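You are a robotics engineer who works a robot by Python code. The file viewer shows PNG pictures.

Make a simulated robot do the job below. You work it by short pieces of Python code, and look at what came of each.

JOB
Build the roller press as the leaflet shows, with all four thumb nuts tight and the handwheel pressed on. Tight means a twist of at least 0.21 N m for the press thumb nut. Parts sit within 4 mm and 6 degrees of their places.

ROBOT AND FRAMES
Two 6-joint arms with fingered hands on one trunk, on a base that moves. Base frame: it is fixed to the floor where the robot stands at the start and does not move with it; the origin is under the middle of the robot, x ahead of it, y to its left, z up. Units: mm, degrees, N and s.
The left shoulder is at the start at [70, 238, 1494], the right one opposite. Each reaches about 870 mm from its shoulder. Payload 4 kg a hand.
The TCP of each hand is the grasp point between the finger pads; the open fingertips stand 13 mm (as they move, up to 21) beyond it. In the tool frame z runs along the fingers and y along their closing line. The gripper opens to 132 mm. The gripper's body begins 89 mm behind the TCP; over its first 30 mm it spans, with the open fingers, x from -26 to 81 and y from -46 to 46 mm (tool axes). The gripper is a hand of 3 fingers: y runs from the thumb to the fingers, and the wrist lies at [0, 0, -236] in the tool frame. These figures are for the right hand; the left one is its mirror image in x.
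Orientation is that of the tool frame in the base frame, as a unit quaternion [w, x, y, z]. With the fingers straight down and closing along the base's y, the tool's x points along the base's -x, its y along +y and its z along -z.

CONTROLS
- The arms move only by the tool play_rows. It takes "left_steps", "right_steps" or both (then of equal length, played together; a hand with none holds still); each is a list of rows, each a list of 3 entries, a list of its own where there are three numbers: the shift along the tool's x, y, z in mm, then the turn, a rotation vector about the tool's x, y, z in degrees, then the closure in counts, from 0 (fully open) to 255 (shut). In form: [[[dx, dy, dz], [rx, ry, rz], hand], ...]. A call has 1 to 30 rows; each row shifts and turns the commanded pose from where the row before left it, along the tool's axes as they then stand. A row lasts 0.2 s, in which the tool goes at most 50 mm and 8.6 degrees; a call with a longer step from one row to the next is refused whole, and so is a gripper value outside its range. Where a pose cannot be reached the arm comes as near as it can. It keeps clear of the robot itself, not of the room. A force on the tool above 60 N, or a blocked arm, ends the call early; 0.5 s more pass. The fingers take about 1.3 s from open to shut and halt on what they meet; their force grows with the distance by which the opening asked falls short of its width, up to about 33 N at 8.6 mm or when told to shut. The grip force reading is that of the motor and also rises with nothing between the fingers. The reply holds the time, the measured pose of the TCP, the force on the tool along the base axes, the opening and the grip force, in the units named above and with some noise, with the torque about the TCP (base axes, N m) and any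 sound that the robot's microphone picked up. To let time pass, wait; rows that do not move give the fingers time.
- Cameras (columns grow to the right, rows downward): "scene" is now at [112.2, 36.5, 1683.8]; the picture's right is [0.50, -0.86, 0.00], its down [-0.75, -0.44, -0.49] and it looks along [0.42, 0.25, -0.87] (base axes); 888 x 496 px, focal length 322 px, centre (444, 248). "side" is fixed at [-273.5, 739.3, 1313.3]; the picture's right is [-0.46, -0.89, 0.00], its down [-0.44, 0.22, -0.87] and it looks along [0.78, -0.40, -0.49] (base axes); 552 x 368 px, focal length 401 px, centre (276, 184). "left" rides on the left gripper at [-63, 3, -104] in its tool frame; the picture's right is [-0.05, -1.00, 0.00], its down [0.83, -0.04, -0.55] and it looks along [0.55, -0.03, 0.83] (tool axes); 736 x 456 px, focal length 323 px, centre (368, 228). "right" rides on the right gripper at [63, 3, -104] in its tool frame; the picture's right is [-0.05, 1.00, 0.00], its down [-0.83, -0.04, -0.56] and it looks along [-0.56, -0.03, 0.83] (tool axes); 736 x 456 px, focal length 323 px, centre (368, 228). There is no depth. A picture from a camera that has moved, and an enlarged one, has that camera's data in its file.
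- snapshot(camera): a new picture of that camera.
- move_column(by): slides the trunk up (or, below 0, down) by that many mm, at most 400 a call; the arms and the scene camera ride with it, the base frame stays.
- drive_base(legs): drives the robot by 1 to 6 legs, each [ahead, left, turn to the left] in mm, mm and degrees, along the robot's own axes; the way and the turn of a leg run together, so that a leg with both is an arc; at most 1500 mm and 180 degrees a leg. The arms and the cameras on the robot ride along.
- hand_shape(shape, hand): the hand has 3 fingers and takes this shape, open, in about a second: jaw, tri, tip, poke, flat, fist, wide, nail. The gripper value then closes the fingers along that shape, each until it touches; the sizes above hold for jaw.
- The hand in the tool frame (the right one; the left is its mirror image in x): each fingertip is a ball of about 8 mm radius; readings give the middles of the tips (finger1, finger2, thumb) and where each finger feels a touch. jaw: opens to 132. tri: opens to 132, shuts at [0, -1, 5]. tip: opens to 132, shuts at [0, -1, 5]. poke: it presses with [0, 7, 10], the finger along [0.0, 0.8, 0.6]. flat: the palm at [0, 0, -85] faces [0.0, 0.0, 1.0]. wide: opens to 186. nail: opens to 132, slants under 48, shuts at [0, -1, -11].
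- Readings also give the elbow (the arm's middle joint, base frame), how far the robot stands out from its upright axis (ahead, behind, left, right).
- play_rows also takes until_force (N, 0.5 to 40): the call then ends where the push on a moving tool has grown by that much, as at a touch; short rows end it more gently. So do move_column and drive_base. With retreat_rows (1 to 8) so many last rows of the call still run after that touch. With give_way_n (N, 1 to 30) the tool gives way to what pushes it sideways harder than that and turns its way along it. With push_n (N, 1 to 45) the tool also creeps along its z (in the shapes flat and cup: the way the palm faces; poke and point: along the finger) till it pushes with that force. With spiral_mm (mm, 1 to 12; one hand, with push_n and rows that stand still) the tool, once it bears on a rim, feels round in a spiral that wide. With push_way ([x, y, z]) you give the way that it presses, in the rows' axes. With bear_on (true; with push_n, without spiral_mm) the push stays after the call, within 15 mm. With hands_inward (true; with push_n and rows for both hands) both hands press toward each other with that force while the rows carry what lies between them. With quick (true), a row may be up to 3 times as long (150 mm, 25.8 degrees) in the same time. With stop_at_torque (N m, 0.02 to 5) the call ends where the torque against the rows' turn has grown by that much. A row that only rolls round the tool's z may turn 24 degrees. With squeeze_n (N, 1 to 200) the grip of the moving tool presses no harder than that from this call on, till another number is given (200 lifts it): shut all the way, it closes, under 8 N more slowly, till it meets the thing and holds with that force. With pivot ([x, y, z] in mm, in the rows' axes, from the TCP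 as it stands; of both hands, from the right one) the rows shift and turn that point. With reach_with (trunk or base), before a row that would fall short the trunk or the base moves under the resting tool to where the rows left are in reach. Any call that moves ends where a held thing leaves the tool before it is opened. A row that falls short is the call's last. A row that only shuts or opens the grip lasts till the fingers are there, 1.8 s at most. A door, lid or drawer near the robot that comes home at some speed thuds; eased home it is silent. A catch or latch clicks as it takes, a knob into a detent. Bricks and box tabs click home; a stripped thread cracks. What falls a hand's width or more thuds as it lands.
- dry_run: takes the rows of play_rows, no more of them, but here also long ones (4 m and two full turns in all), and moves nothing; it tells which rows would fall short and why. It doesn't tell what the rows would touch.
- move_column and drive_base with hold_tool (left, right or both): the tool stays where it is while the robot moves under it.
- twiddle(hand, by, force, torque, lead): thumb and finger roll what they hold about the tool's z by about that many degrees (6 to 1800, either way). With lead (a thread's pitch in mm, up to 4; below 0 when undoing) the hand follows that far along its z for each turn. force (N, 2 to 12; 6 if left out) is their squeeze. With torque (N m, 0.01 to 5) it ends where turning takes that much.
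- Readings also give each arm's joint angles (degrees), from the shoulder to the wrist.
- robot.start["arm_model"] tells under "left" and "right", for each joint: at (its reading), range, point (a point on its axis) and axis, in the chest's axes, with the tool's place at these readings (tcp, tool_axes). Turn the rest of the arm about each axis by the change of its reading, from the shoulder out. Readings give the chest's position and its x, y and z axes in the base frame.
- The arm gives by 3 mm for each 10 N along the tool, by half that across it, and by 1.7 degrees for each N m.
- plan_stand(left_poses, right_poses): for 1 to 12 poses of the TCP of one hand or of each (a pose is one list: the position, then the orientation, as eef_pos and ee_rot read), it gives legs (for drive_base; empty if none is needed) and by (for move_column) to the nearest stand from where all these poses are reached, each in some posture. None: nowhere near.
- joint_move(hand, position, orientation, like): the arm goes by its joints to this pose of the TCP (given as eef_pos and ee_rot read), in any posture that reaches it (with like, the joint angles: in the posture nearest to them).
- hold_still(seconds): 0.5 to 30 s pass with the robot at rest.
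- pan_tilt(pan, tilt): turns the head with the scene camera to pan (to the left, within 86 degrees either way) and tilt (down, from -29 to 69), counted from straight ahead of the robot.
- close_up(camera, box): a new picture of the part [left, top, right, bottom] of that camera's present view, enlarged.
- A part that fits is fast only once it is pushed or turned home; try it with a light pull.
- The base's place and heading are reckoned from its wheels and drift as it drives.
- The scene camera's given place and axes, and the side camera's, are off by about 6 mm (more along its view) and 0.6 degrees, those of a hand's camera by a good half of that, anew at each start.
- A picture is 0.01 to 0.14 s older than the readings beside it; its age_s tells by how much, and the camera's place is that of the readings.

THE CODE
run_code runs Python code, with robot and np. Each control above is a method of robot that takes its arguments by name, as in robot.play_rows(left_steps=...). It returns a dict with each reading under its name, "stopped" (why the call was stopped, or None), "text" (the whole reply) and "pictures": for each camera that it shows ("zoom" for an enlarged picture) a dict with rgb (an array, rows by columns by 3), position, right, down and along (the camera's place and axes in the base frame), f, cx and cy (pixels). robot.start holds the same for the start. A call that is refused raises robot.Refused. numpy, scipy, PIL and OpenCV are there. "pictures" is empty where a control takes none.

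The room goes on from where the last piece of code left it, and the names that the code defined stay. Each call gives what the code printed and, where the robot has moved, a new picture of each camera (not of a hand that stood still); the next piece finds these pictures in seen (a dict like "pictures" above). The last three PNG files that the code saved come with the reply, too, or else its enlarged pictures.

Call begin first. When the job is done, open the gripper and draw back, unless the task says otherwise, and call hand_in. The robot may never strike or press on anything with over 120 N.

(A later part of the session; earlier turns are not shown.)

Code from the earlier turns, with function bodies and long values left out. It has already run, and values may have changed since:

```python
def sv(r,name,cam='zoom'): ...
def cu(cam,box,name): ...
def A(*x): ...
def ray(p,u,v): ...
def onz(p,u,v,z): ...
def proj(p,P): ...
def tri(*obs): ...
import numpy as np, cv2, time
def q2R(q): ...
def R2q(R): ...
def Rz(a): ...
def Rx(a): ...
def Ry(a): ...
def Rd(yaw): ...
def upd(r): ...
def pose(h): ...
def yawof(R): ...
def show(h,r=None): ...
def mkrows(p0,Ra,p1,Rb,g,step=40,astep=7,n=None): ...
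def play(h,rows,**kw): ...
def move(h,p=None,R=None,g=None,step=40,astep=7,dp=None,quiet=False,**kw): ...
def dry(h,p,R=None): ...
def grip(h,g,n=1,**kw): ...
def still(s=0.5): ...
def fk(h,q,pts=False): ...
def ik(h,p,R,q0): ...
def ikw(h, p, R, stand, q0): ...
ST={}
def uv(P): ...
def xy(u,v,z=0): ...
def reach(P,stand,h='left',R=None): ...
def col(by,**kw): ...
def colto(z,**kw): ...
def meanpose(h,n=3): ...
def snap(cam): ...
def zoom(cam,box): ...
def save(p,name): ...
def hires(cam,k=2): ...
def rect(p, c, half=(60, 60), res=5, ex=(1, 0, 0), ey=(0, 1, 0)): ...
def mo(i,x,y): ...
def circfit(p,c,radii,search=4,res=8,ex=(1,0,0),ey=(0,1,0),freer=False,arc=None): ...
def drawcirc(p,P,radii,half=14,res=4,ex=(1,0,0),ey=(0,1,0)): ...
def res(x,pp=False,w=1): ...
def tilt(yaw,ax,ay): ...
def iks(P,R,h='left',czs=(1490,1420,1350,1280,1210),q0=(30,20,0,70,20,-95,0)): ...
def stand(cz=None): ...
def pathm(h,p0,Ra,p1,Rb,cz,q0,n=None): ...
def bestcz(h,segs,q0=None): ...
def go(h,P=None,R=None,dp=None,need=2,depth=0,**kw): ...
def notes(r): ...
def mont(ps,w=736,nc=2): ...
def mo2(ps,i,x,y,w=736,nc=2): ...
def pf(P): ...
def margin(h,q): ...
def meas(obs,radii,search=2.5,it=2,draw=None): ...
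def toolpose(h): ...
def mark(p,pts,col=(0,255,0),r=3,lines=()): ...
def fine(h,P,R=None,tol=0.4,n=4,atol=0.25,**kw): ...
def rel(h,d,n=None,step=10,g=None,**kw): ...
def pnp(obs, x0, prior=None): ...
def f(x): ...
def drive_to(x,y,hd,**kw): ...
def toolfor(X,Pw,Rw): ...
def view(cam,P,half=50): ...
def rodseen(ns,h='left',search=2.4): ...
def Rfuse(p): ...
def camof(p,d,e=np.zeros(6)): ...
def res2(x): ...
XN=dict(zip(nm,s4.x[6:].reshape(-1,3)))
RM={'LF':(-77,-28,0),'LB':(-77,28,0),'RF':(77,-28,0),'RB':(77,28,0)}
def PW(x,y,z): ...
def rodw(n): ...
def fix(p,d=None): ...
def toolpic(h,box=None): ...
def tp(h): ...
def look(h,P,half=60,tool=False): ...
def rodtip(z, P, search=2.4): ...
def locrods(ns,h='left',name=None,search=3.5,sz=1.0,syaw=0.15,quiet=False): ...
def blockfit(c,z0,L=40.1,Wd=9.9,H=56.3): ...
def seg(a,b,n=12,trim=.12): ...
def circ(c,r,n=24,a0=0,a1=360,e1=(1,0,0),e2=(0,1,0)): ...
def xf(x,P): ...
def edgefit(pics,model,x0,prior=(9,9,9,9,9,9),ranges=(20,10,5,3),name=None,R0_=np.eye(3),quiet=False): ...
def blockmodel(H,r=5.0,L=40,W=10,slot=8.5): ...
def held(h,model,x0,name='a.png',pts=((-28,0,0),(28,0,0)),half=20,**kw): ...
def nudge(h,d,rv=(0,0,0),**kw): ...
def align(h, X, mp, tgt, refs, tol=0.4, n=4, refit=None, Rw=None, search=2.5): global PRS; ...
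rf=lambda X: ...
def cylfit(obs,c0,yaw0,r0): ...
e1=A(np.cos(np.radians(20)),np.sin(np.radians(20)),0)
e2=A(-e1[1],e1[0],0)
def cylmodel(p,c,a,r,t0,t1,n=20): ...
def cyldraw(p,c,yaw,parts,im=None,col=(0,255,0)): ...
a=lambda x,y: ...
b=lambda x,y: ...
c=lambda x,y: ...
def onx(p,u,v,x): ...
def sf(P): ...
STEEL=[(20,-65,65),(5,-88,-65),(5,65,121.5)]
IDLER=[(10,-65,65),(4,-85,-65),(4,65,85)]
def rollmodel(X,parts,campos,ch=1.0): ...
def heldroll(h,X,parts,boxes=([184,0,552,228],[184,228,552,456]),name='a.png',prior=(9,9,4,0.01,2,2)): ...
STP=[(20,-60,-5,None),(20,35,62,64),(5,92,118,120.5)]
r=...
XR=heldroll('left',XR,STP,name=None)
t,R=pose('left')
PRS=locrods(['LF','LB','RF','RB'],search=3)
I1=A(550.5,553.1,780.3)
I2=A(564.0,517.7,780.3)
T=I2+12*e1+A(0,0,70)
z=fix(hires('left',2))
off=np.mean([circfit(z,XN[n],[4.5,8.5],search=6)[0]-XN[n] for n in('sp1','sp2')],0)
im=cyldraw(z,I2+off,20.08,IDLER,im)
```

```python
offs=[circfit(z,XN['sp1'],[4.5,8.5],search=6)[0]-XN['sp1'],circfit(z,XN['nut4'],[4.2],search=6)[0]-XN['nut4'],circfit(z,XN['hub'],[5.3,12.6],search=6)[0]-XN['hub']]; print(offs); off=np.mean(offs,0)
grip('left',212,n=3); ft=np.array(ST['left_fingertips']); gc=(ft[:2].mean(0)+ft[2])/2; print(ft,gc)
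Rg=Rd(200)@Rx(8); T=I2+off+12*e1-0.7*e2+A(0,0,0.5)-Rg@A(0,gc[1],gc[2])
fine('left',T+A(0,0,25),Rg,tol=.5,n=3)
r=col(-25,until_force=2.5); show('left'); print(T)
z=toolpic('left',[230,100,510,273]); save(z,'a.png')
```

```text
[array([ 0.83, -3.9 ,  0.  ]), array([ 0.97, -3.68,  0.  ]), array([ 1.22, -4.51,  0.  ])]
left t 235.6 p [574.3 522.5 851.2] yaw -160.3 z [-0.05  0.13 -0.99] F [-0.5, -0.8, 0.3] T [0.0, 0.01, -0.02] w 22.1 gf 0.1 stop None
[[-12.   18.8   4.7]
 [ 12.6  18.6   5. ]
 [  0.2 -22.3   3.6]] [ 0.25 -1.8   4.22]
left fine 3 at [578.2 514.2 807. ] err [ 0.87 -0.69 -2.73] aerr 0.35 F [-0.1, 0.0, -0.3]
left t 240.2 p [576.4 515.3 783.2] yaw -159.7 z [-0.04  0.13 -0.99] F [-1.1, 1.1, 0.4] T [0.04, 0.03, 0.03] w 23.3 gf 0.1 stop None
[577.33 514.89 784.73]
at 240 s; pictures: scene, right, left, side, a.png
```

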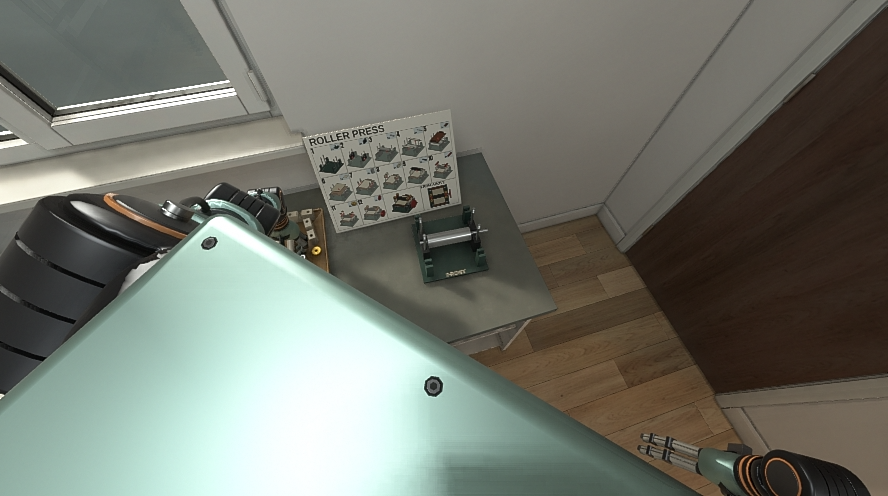

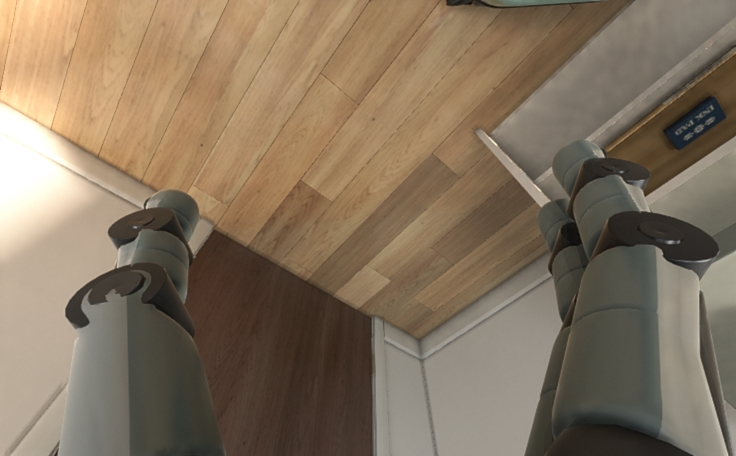

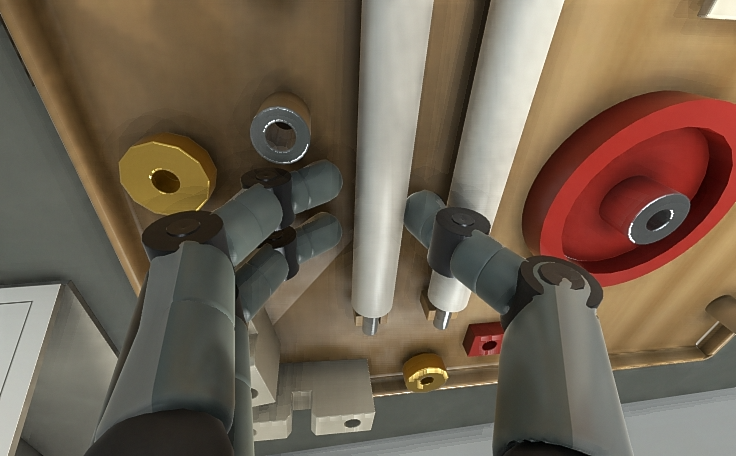

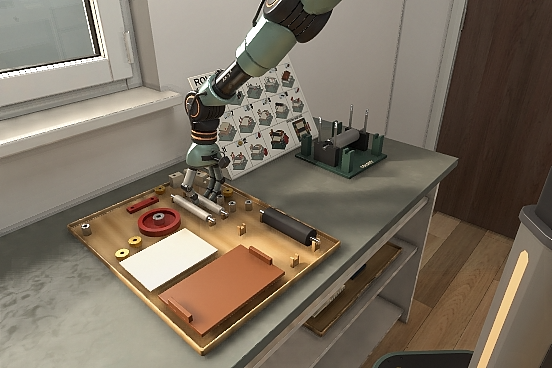

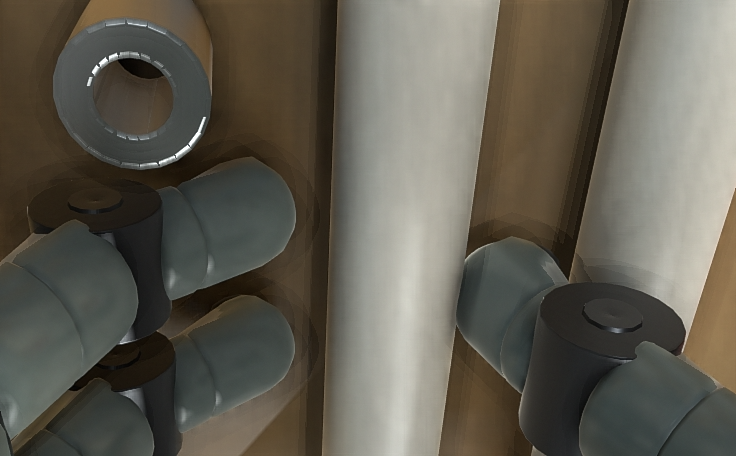

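```python
nudge('left',0.8*e2)
grip('left',255,squeeze_n=15); print(ST['left_touch'])
r=col(25,until_force=6); show('left')
go('left',[590,490,900],Rd(190)); go('left',[620,300,975],Rd(150))
IDP=[(10,-60,-25,None),(10,25,62,64.3),(4,76,84,84.3)]
XI=heldroll('left',[-12,-1,3,0,0,0],IDP)
go('left',PW(-60,-85,975),Rd(PRS[3]+90))
PRS=locrods(['LF','LB'],name='b.png',search=4,syaw=.1)
```

```text
left t 242.0 p [576.6 511.9 783.8] yaw -159.7 z [-0.05  0.13 -0.99] F [-0.2, -0.4, 0.5] T [-0.01, -0.04, -0.04] w 14.2 gf 14.7 stop None
[[-10.9, 5.1, 4.2], [12.0, 5.0, 5.6], [-1.1, -13.4, 3.9]]
left t 244.6 p [576.7 512.1 807.2] yaw -159.7 z [-0.05  0.13 -0.99] F [0.7, 0.2, -0.8] T [0.02, -0.02, 0.0] w 14.7 gf 15.2 stop None
left t 245.9 p [587.1 489.1 902.9] yaw -170.0 z [-0.  0. -1.] F [0.7, -0.6, -1.4] T [0.02, -0.04, -0.03] w 14.7 gf 15.1 stop None
left t 247.6 p [625.5 304.5 974.6] yaw 149.7 z [-0. -0. -1.] F [0.8, -0.4, -1.4] T [0.0, -0.02, -0.02] w 14.7 gf 14.8 stop None
fit [-24.63  -1.76  -6.71  -0.     0.36  -1.46] med res 0.94 103
left t 250.3 p [546.6  69.8 972.6] yaw 108.6 z [ 0.  0. -1.] F [-0.1, 0.6, -0.4] T [-0.03, 0.03, 0.01] w 14.7 gf 15.2 stop None
press [646.7   44.8  908.09  18.14] shift [ 0.02  2.86 -1.38 -0.01] res [-0.4 -0.   0.4  0.1 -1.4 -0.1]
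at 250 s; pictures: scene, right, left, side, a.png, b.png
```

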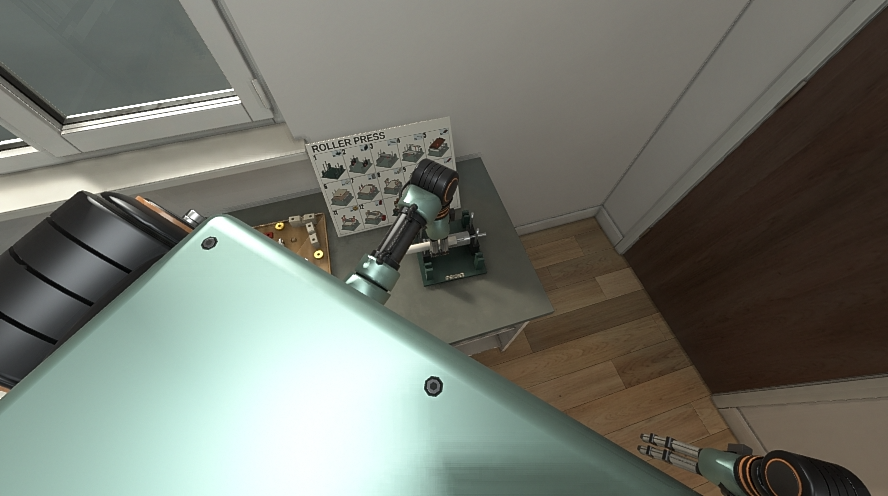

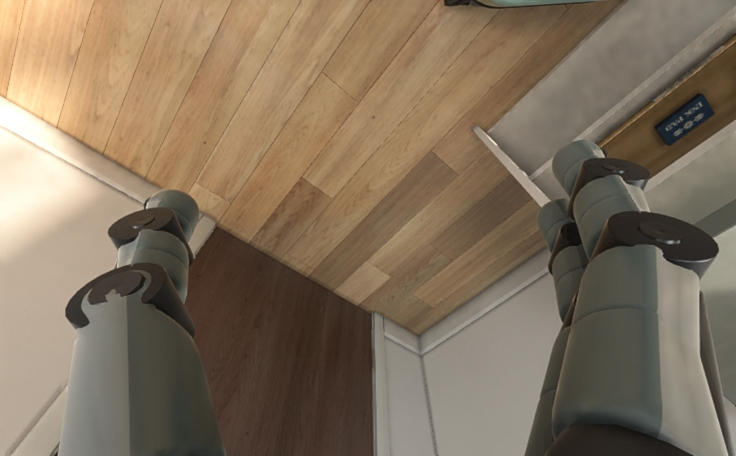

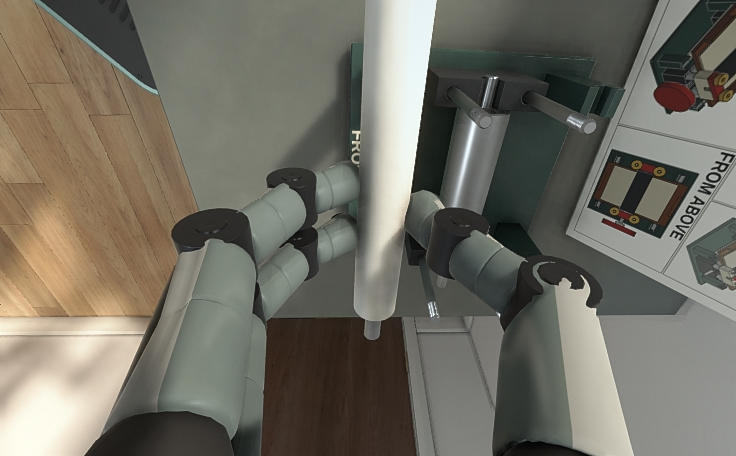

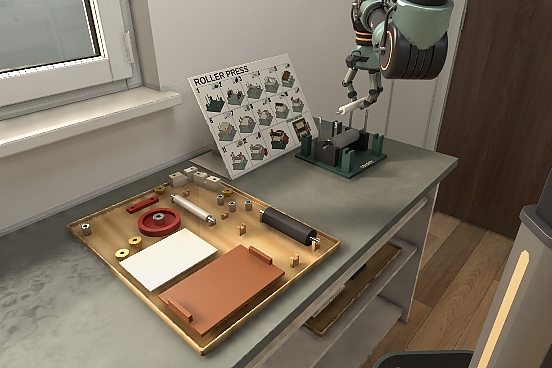

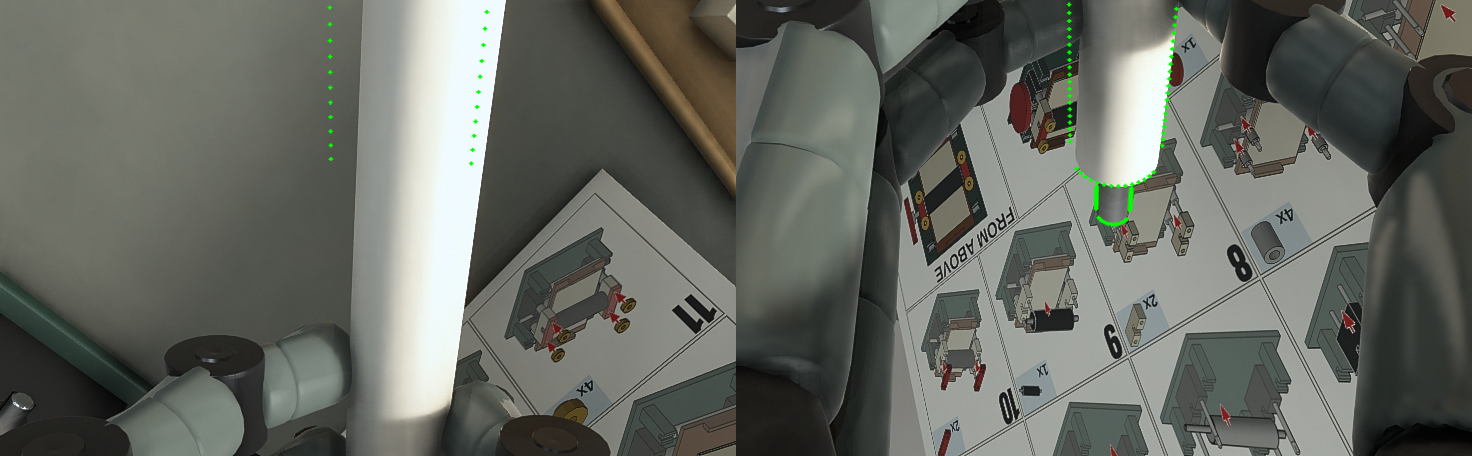

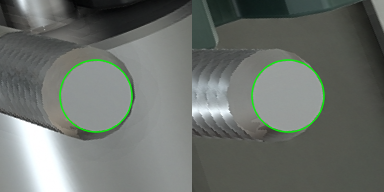

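```python
XI=heldroll('left',[-12,-4.2,4.5,0,0,0],IDP,prior=(9,9,1,0.01,2,2))
Rw=Rd(PRS[3]+90)
PT,RT=toolfor(XI,PW(0,77,960),Rw); go('left',PT,RT,step=30); fine('left',PT,RT,tol=.7,n=2)
r=col(-100,until_force=3); show('left')
XI=heldroll('left',XI,IDP,name='b.png',prior=(3,3,.5,0.01,2,2))
t,R=pose('left'); print('centre off',Rz(90-PRS[3])@(t+R@XI[:3]-PW(0,77,830)),[Rz(90-PRS[3])@(t+R@xf(XI,A(s_,0,0))-PW(s_,77,830)) for s_ in(-77,77)])
save(view('scene',PW(0,77,850),75),'c.png')
```

```text
fit [-14.15  -4.58   3.42   0.     1.74   0.18] med res 0.02 142
left t 252.1 p [719.1  53.7 965.3] yaw 108.0 z [-0.01  0.02 -1.  ] F [-0.3, -0.4, -0.8] T [-0.02, -0.01, 0.01] w 14.7 gf 15.1 stop None
left fine 2 at [719.2  52.9 963.9] err [-0.8  -0.9   2.02] aerr 0.21 F [-0.5, -0.4, -0.2]
left t 260.8 p [719.6  53.6 863.8] yaw 108.5 z [-0.01  0.03 -1.  ] F [-0.4, -0.1, -1.2] T [-0.01, 0.02, -0.03] w 14.3 gf 14.8 stop None
fit [-14.14  -4.71   3.5    0.     1.15   0.02] med res 0.01 142
centre off [ 0.06 -0.35 31.85] [array([ 0.07, -0.79, 32.71]), array([ 0.06,  0.09, 30.99])]
at 261 s; pictures: scene, right, left, side, a.png, b.png, c.png
```

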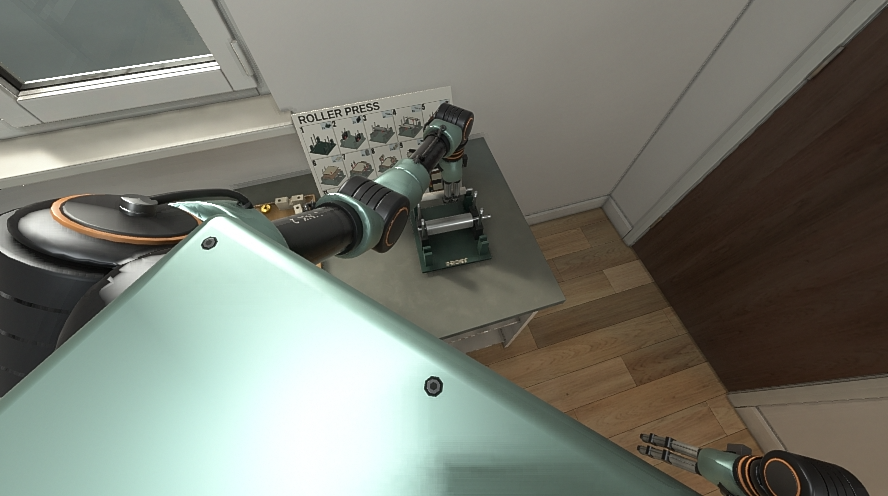

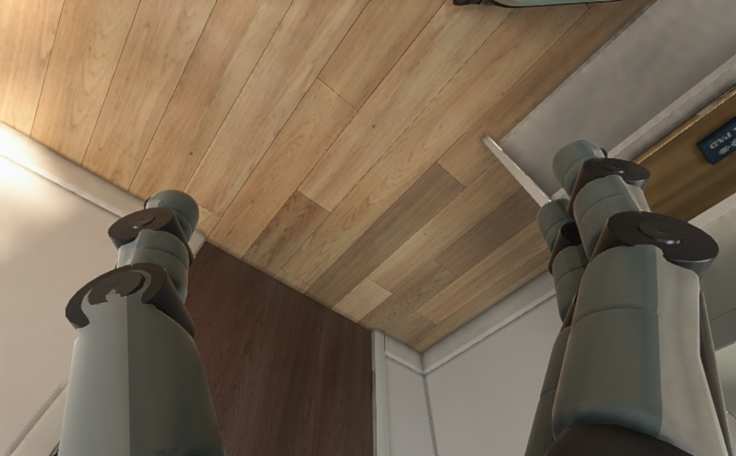

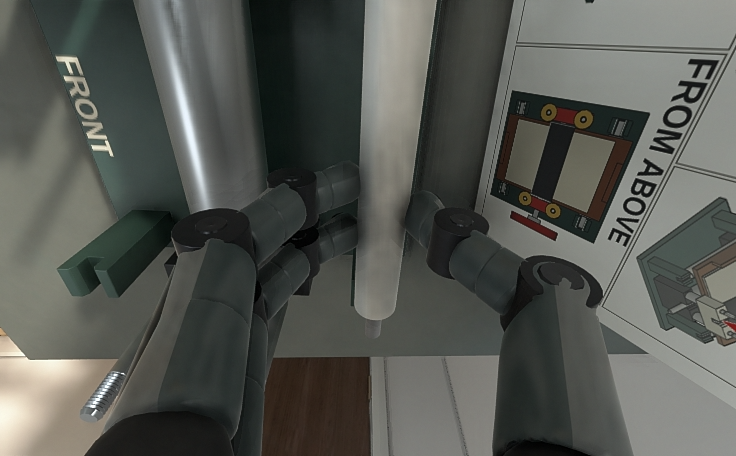

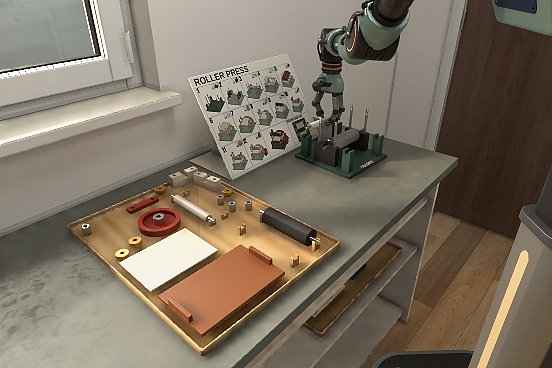

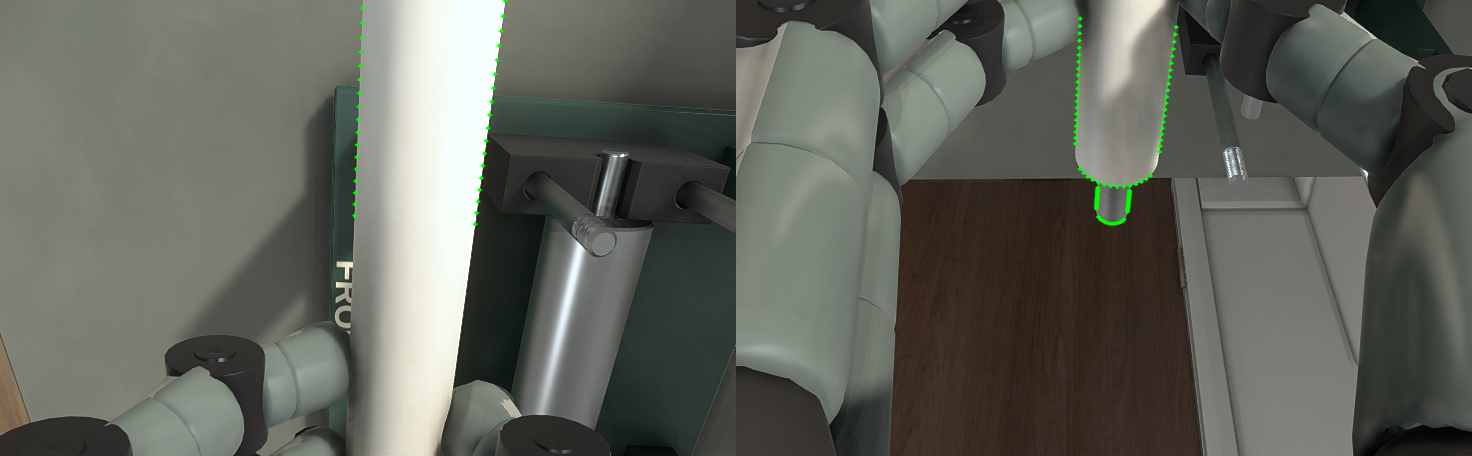

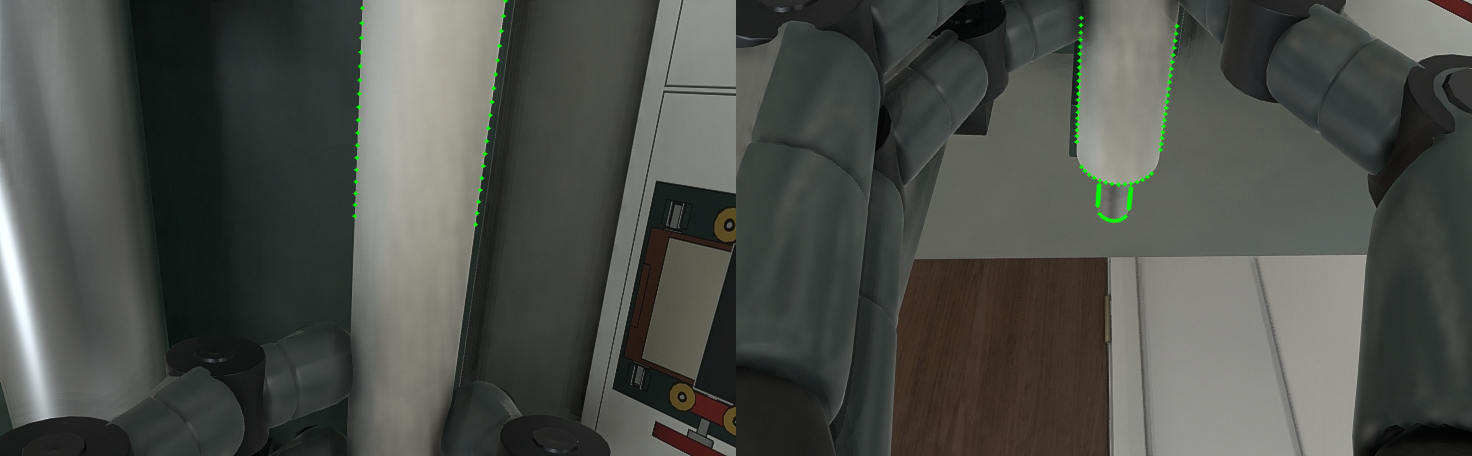

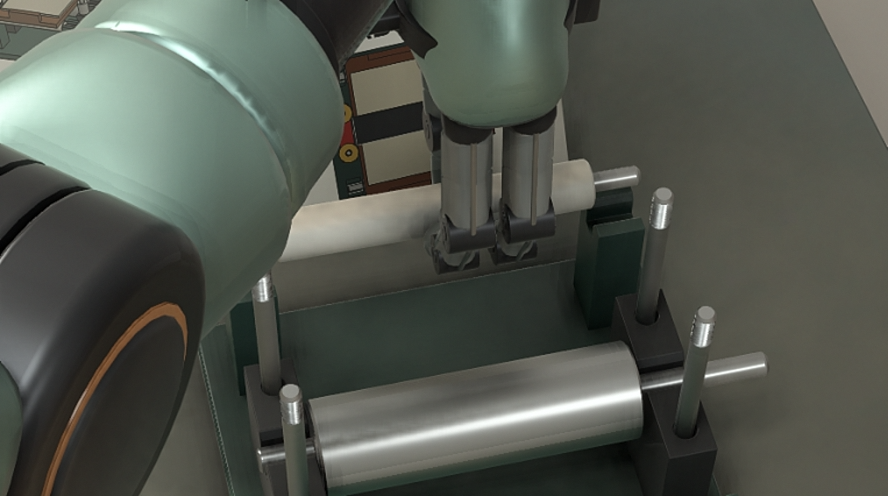

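```python
def pv(x,y,z=0): return Rz(PRS[3]-90)@A(x,y,z)
nudge('left',pv(0,.8))
r=col(-16,until_force=2.5); show('left')
if not r['stopped']: r=rel('left',[0,0,-21],step=1.5,until_force=2.5)
t,R=pose('left'); print('centre off',Rz(90-PRS[3])@(t+R@XI[:3]-PW(0,77,830)))
save(view('scene',PW(0,77,830),75),'c.png'); save(toolpic('left',[230,220,510,393]),'a.png')
```

```text
left t 263.0 p [720.1  55.7 848.6] yaw 108.5 z [-0.01  0.03 -1.  ] F [0.1, 0.6, -0.3] T [0.0, -0.02, 0.0] w 14.3 gf 14.6 stop None
  >> stopped in row 11 (left hand): the force on the tool changed by as much as was asked; the commanded pose now lies on the row's line, as far along as the tool got
left t 265.7 p [720.5  55.4 834.7] yaw 108.5 z [-0.01  0.03 -1.  ] F [-0.5, 0.1, 0.0] T [-0.03, 0.0, -0.01] w 14.4 gf 15.2 stop stopped in row 11 (left hand): the force on the tool changed by as much as was asked; the commanded pose now lies on the row's line, as far along as the tool got
centre off [-1.37  1.07  2.75]
at 266 s; pictures: scene, right, left, side, c.png, a.png
```

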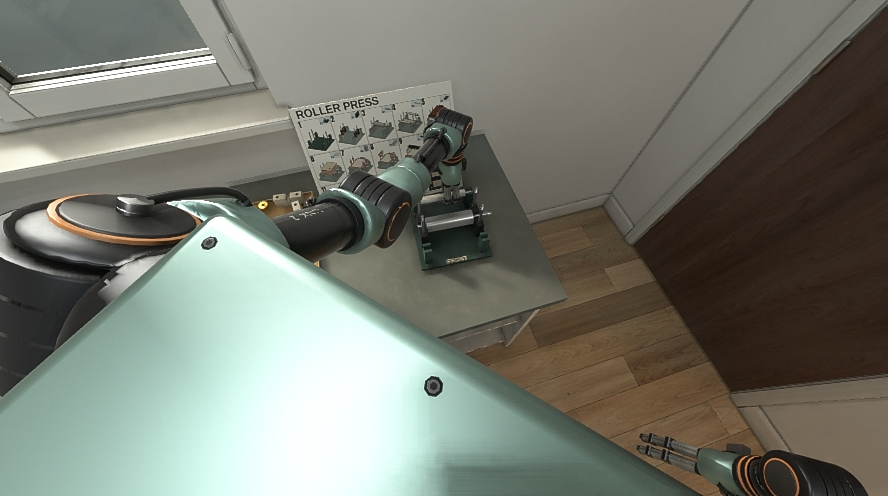

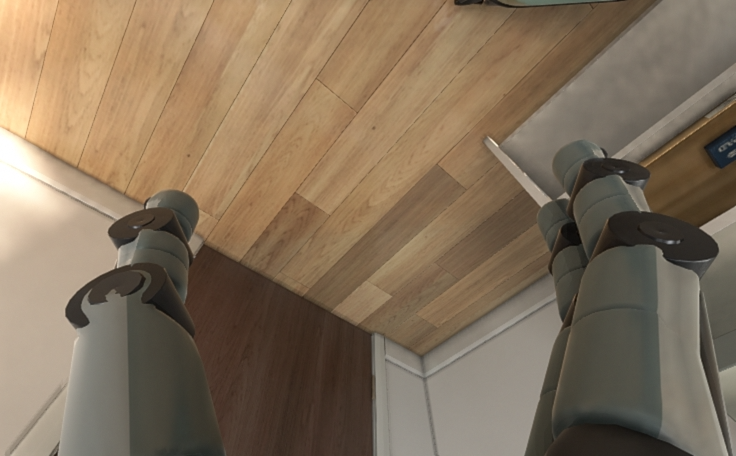

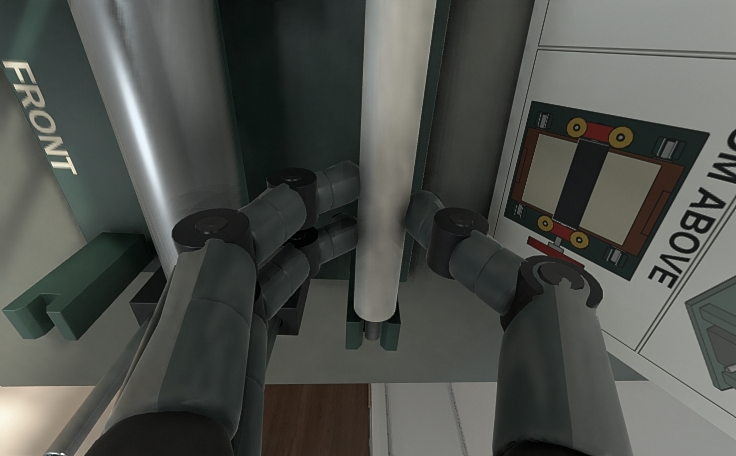

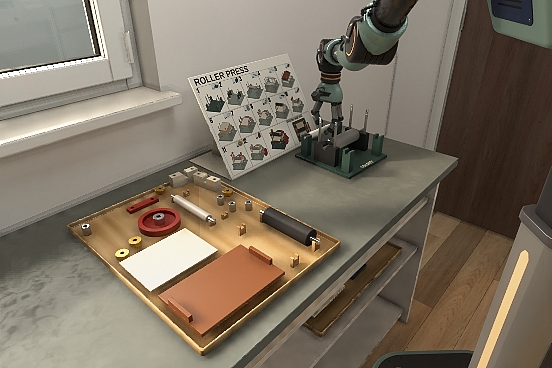

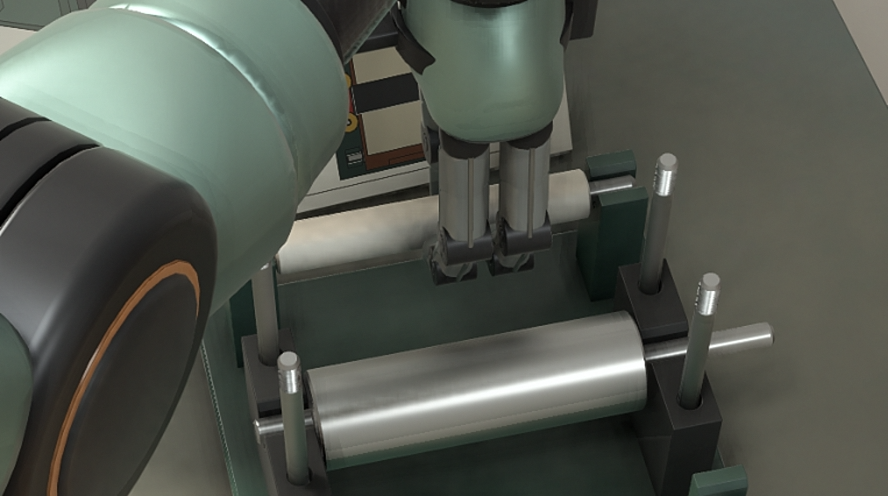

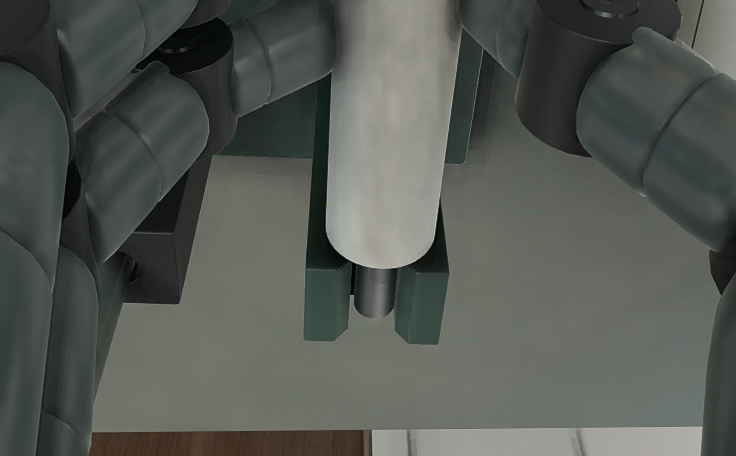

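```python
grip('left',185); col(110); go('left',dp=[0,0,35])
go('left',[620,300,975],Rd(160)); go('left',[585,480,900],Rd(200))
Rg=Rd(200)@Rx(6); go('left',I1+off+A(0,0,70),Rg); grip('left',200,n=2)
z=fix(hires('left',2))
offs=[circfit(z,XN['sp1']+off,[4.5,8.5],search=3)[0]-XN['sp1'],circfit(z,XN['hub']+off,[5.3,12.6],search=3)[0]-XN['hub']]; print(offs); off=np.mean(offs,0)
save(cyldraw(z,I1+off,20.0,IDLER),'a.png')
```

```text
left t 267.0 p [721.   55.6 834.6] yaw 108.5 z [-0.01  0.03 -1.  ] F [0.6, -0.1, 0.2] T [0.0, -0.02, 0.0] w 35.3 gf 0.1 stop None
left t 269.7 p [722.   55.4 979.8] yaw 108.5 z [-0.01  0.03 -1.  ] F [-1.1, -0.4, 0.7] T [0.0, -0.02, -0.02] w 36.2 gf 0.1 stop None
left t 271.9 p [618.3 299.7 974.1] yaw 160.0 z [-0.    0.01 -1.  ] F [0.4, 0.6, -0.6] T [-0.03, 0.03, -0.01] w 36.2 gf 0.1 stop None
left t 274.0 p [584.5 479.4 898.1] yaw -160.3 z [ 0.   -0.01 -1.  ] F [0.7, -0.1, 0.7] T [0.0, 0.01, -0.02] w 36.2 gf 0.0 stop None
left t 275.2 p [554.1 552.1 851.6] yaw -159.8 z [-0.04  0.1  -0.99] F [-0.2, 0.1, 0.3] T [0.0, 0.02, 0.01] w 36.2 gf 0.0 stop None
left t 276.0 p [553.  550.5 850.5] yaw -159.8 z [-0.04  0.1  -0.99] F [0.8, -0.4, -0.4] T [-0.02, 0.02, 0.03] w 28.2 gf 0.1 stop None
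[array([-1.15, -3.61,  0.  ]), array([-0.62, -4.06,  0.  ])]
at 276 s; pictures: scene, right, left, side, a.png
```

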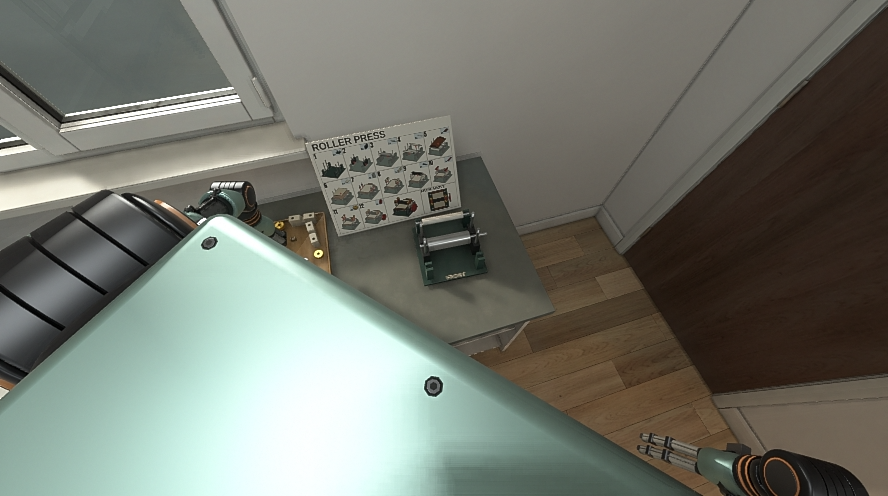

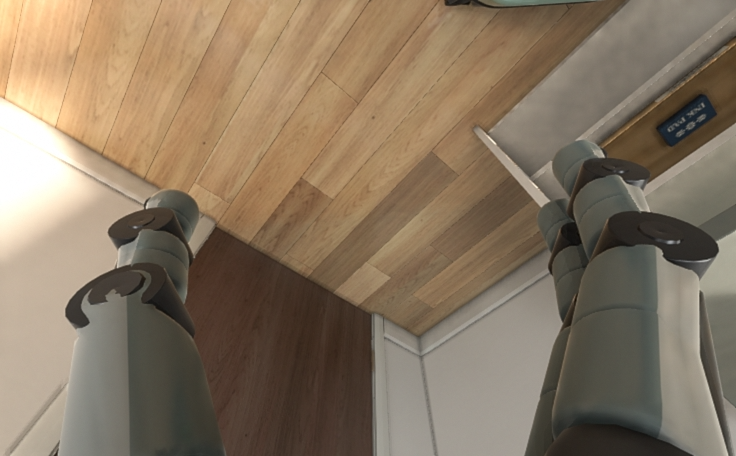

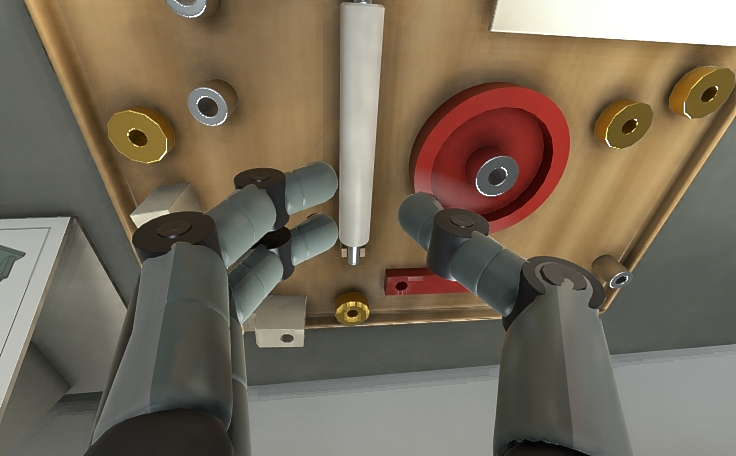

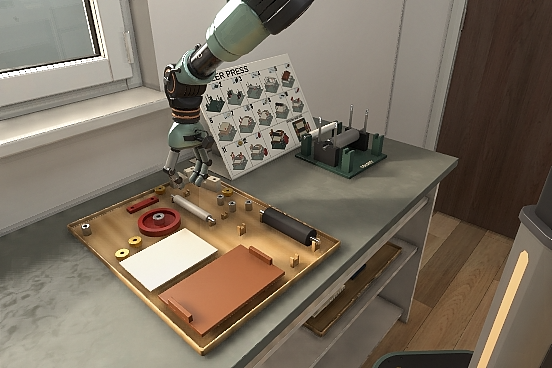

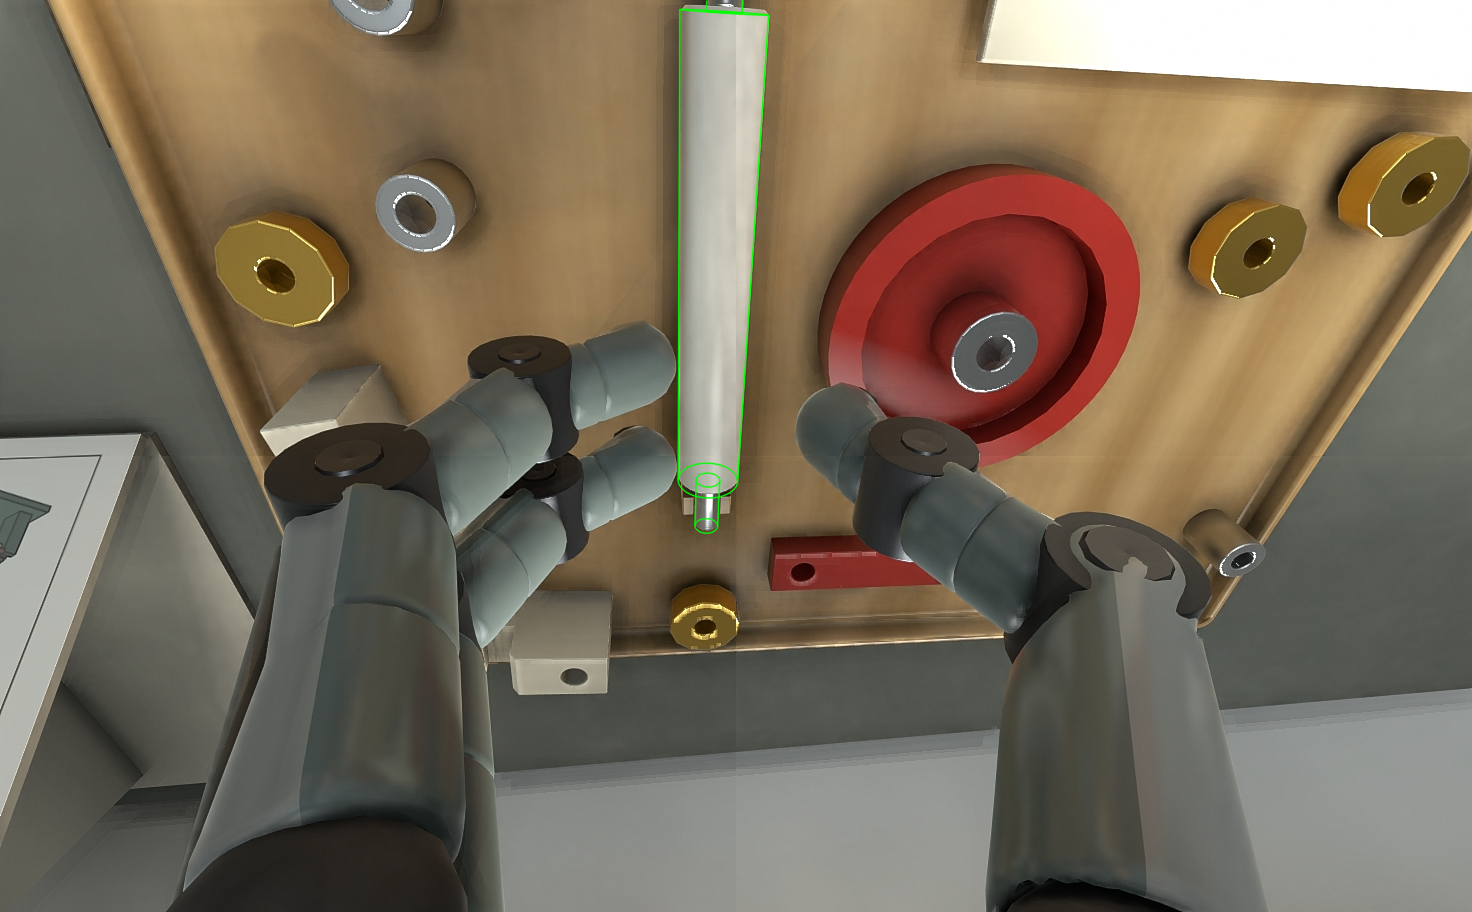

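```python
T=I1+off-2*e1-Rg@A(0,-1.2,4.4)
fine('left',T+A(0,0,25),Rg,tol=.9,n=2)
r=col(T[2]-pose('left')[0][2],until_force=2.5); show('left')
grip('left',255,squeeze_n=15); print(ST['left_touch']); y0=np.mean([np.mean([a[1] for a in ST['left_touch'][:2]]),ST['left_touch'][2][1]])
r=col(25,until_force=6); show('left')
go('left',[585,490,900],Rd(190)); go('left',[620,300,975],Rd(150))
go('left',PW(-60,-85,975),Rd(PRS[3]+90))
XI=heldroll('left',[0,y0-.3,3.5,0,0,0],IDP,prior=(9,9,1,0.01,2,2))
PRS=locrods(['LF','LB'],name='b.png',search=4,syaw=.1)
```

```text
left fine 2 at [548.4 545.1 809.6] err [ 0.1  -1.92  0.05] aerr 0.34 F [-0.2, -0.3, -0.3]
left t 279.7 p [548.3 545.  785.5] yaw -160.3 z [-0.04  0.1  -0.99] F [-0.1, -0.1, -0.1] T [-0.01, -0.01, 0.03] w 28.2 gf 0.0 stop None
left t 281.0 p [548.4 544.5 785.1] yaw -160.3 z [-0.04  0.1  -0.99] F [0.8, -0.7, -0.1] T [-0.04, -0.02, 0.02] w 16.0 gf 15.3 stop None
[[-11.8, 6.0, 5.7], [11.3, 5.9, 5.3], [-0.1, -13.9, 4.9]]
left t 283.1 p [548.3 545.2 810.5] yaw -160.3 z [-0.04  0.1  -0.99] F [-0.5, 0.6, -1.6] T [-0.01, 0.0, 0.01] w 14.9 gf 14.8 stop None
left t 284.3 p [584.3 488.9 900.1] yaw -170.1 z [-0. -0. -1.] F [-0.2, -0.5, -1.3] T [-0.01, 0.02, 0.0] w 14.9 gf 14.9 stop None
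left t 286.0 p [618.3 302.3 977.1] yaw 150.5 z [ 0. -0. -1.] F [0.1, -0.7, -2.0] T [-0.02, -0.03, 0.01] w 14.8 gf 14.6 stop None
left t 288.6 p [545.5  76.2 968.7] yaw 108.0 z [ 0.  0. -1.] F [-0.4, -0.1, -0.9] T [0.02, -0.01, 0.0] w 15.3 gf 15.2 stop None
fit [ 1.62 -3.85  5.05 -0.    0.52  0.64] med res 0.02 148
press [645.82  42.81 906.8   18.13] shift [-0.88 -1.98 -1.3  -0.01] res [-0.4  0.   0.4  0.1 -1.3 -0.1]
at 289 s; pictures: scene, left, side, a.png, b.png
```

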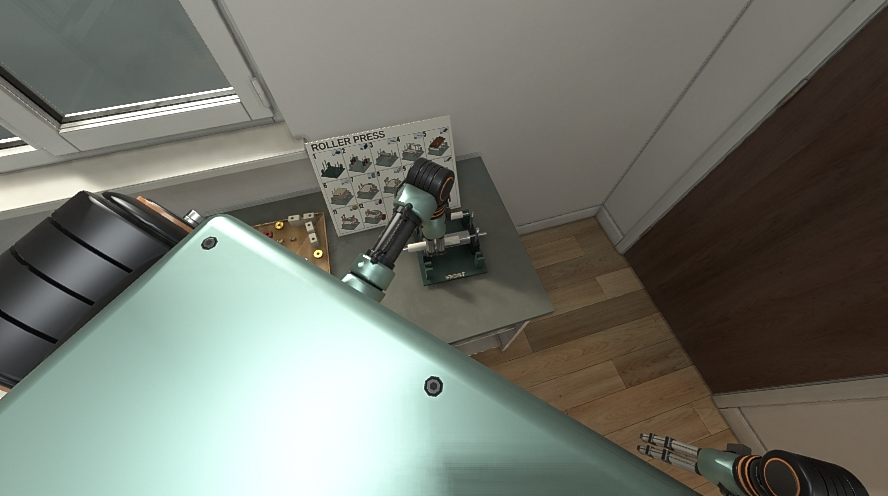

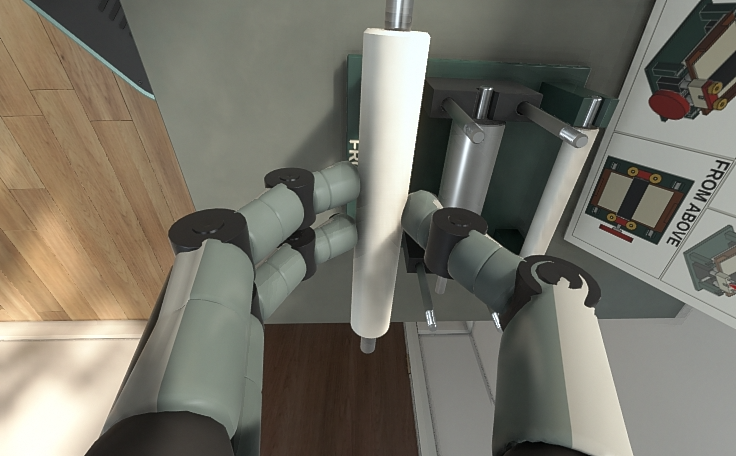

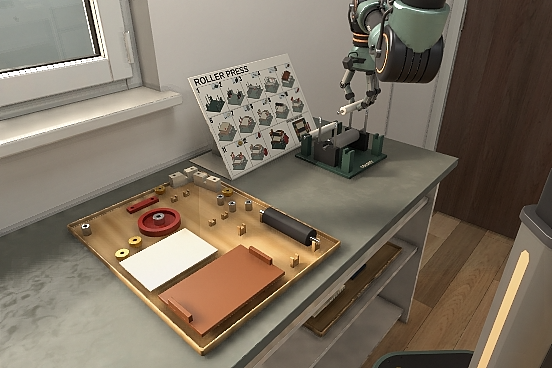

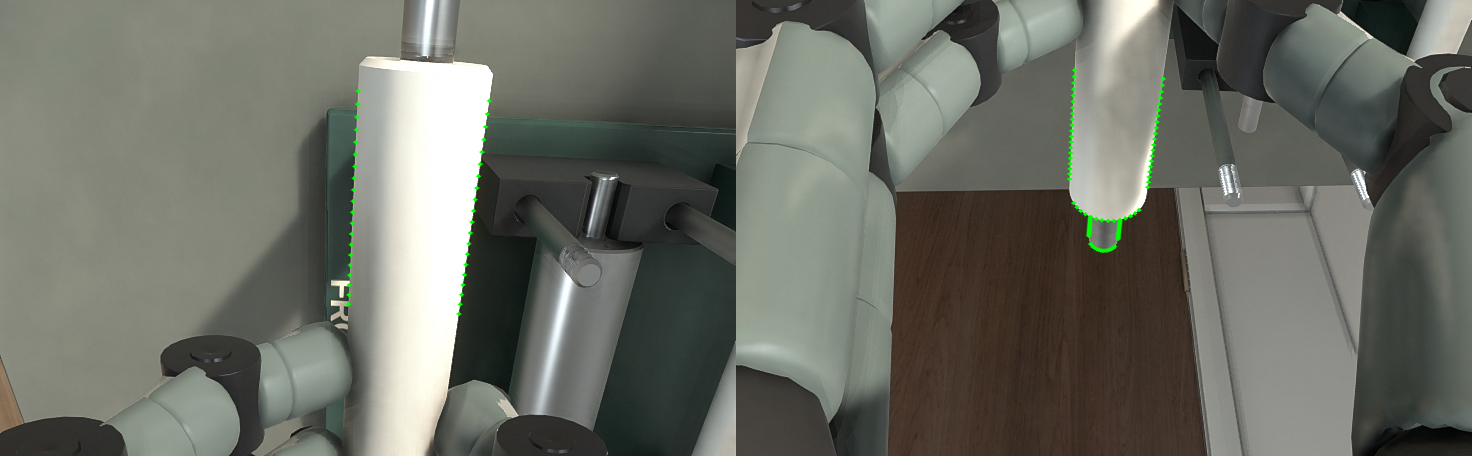

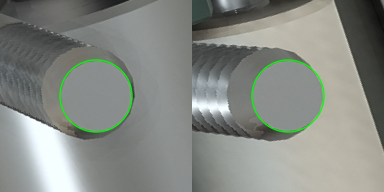

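```python
PRS=(PRS+A(646.7,44.8,908.5,18.14))/2
PT,RT=toolfor(XI,PW(0,-77.6,960),Rd(PRS[3]+90)); go('left',PT,RT,step=30); fine('left',PT,RT,tol=.9,n=2)
r=col(-104,until_force=3); show('left')
lib17=r'''
def boxlines(x0,x1,y0,y1,z0,z1):
    c=[(x0,y0),(x1,y0),(x1,y1),(x0,y1),(x0,y0)]
    return [[PW(x,y,z1) for x,y in c]]+[[PW(x,y,z0),PW(x,y,z1)] for x,y in c[:4]]
def presslines():
    L=boxlines(-99.5,99.5,-103,103,766,776)
    for sx in(-1,1):
        L+=boxlines(sx*67,sx*87,-40,40,776,832.4)
        for sy in(-1,1): L+=boxlines(sx*67,sx*87,sy*65,sy*90,776,841)
    for n in RM: L.append([PW(RM[n][0],RM[n][1],832),rodw(n)])
    return L
'''
open('lib.py','a').write(lib17); exec(lib17)
XI=heldroll('left',XI,IDP,name=None,prior=(3,3,.5,0.01,2,2))
t,R=pose('left'); print('centre off',[Rz(90-PRS[3])@(t+R@xf(XI,A(s_,0,0))-PW(s_,-77.6,832)) for s_ in(-77,77)])
z=fix(hires('left',2)); save(mark(z,[],lines=presslines()),'a.png')
```

```text
left t 289.8 p [568.6  20.9 966.4] yaw 108.7 z [-0.  0. -1.] F [0.8, 0.2, -0.3] T [-0.02, 0.0, -0.02] w 15.3 gf 14.7 stop None
left fine 2 at [569.7  19.4 963.4] err [ 1.34 -0.51 -0.12] aerr 0.21 F [-0.3, 0.2, -1.1]
left t 297.7 p [569.   19.  858.4] yaw 108.6 z [-0.    0.01 -1.  ] F [0.1, -0.3, -1.3] T [-0.01, -0.02, 0.03] w 15.1 gf 15.7 stop None
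fit [ 1.4  -4.14  5.14 -0.    0.3   0.67] med res 0.01 148
centre off [array([ 0.84,  0.84, 23.27]), array([ 0.84,  0.4 , 22.35])]
at 298 s; pictures: scene, right, left, side, a.png
```

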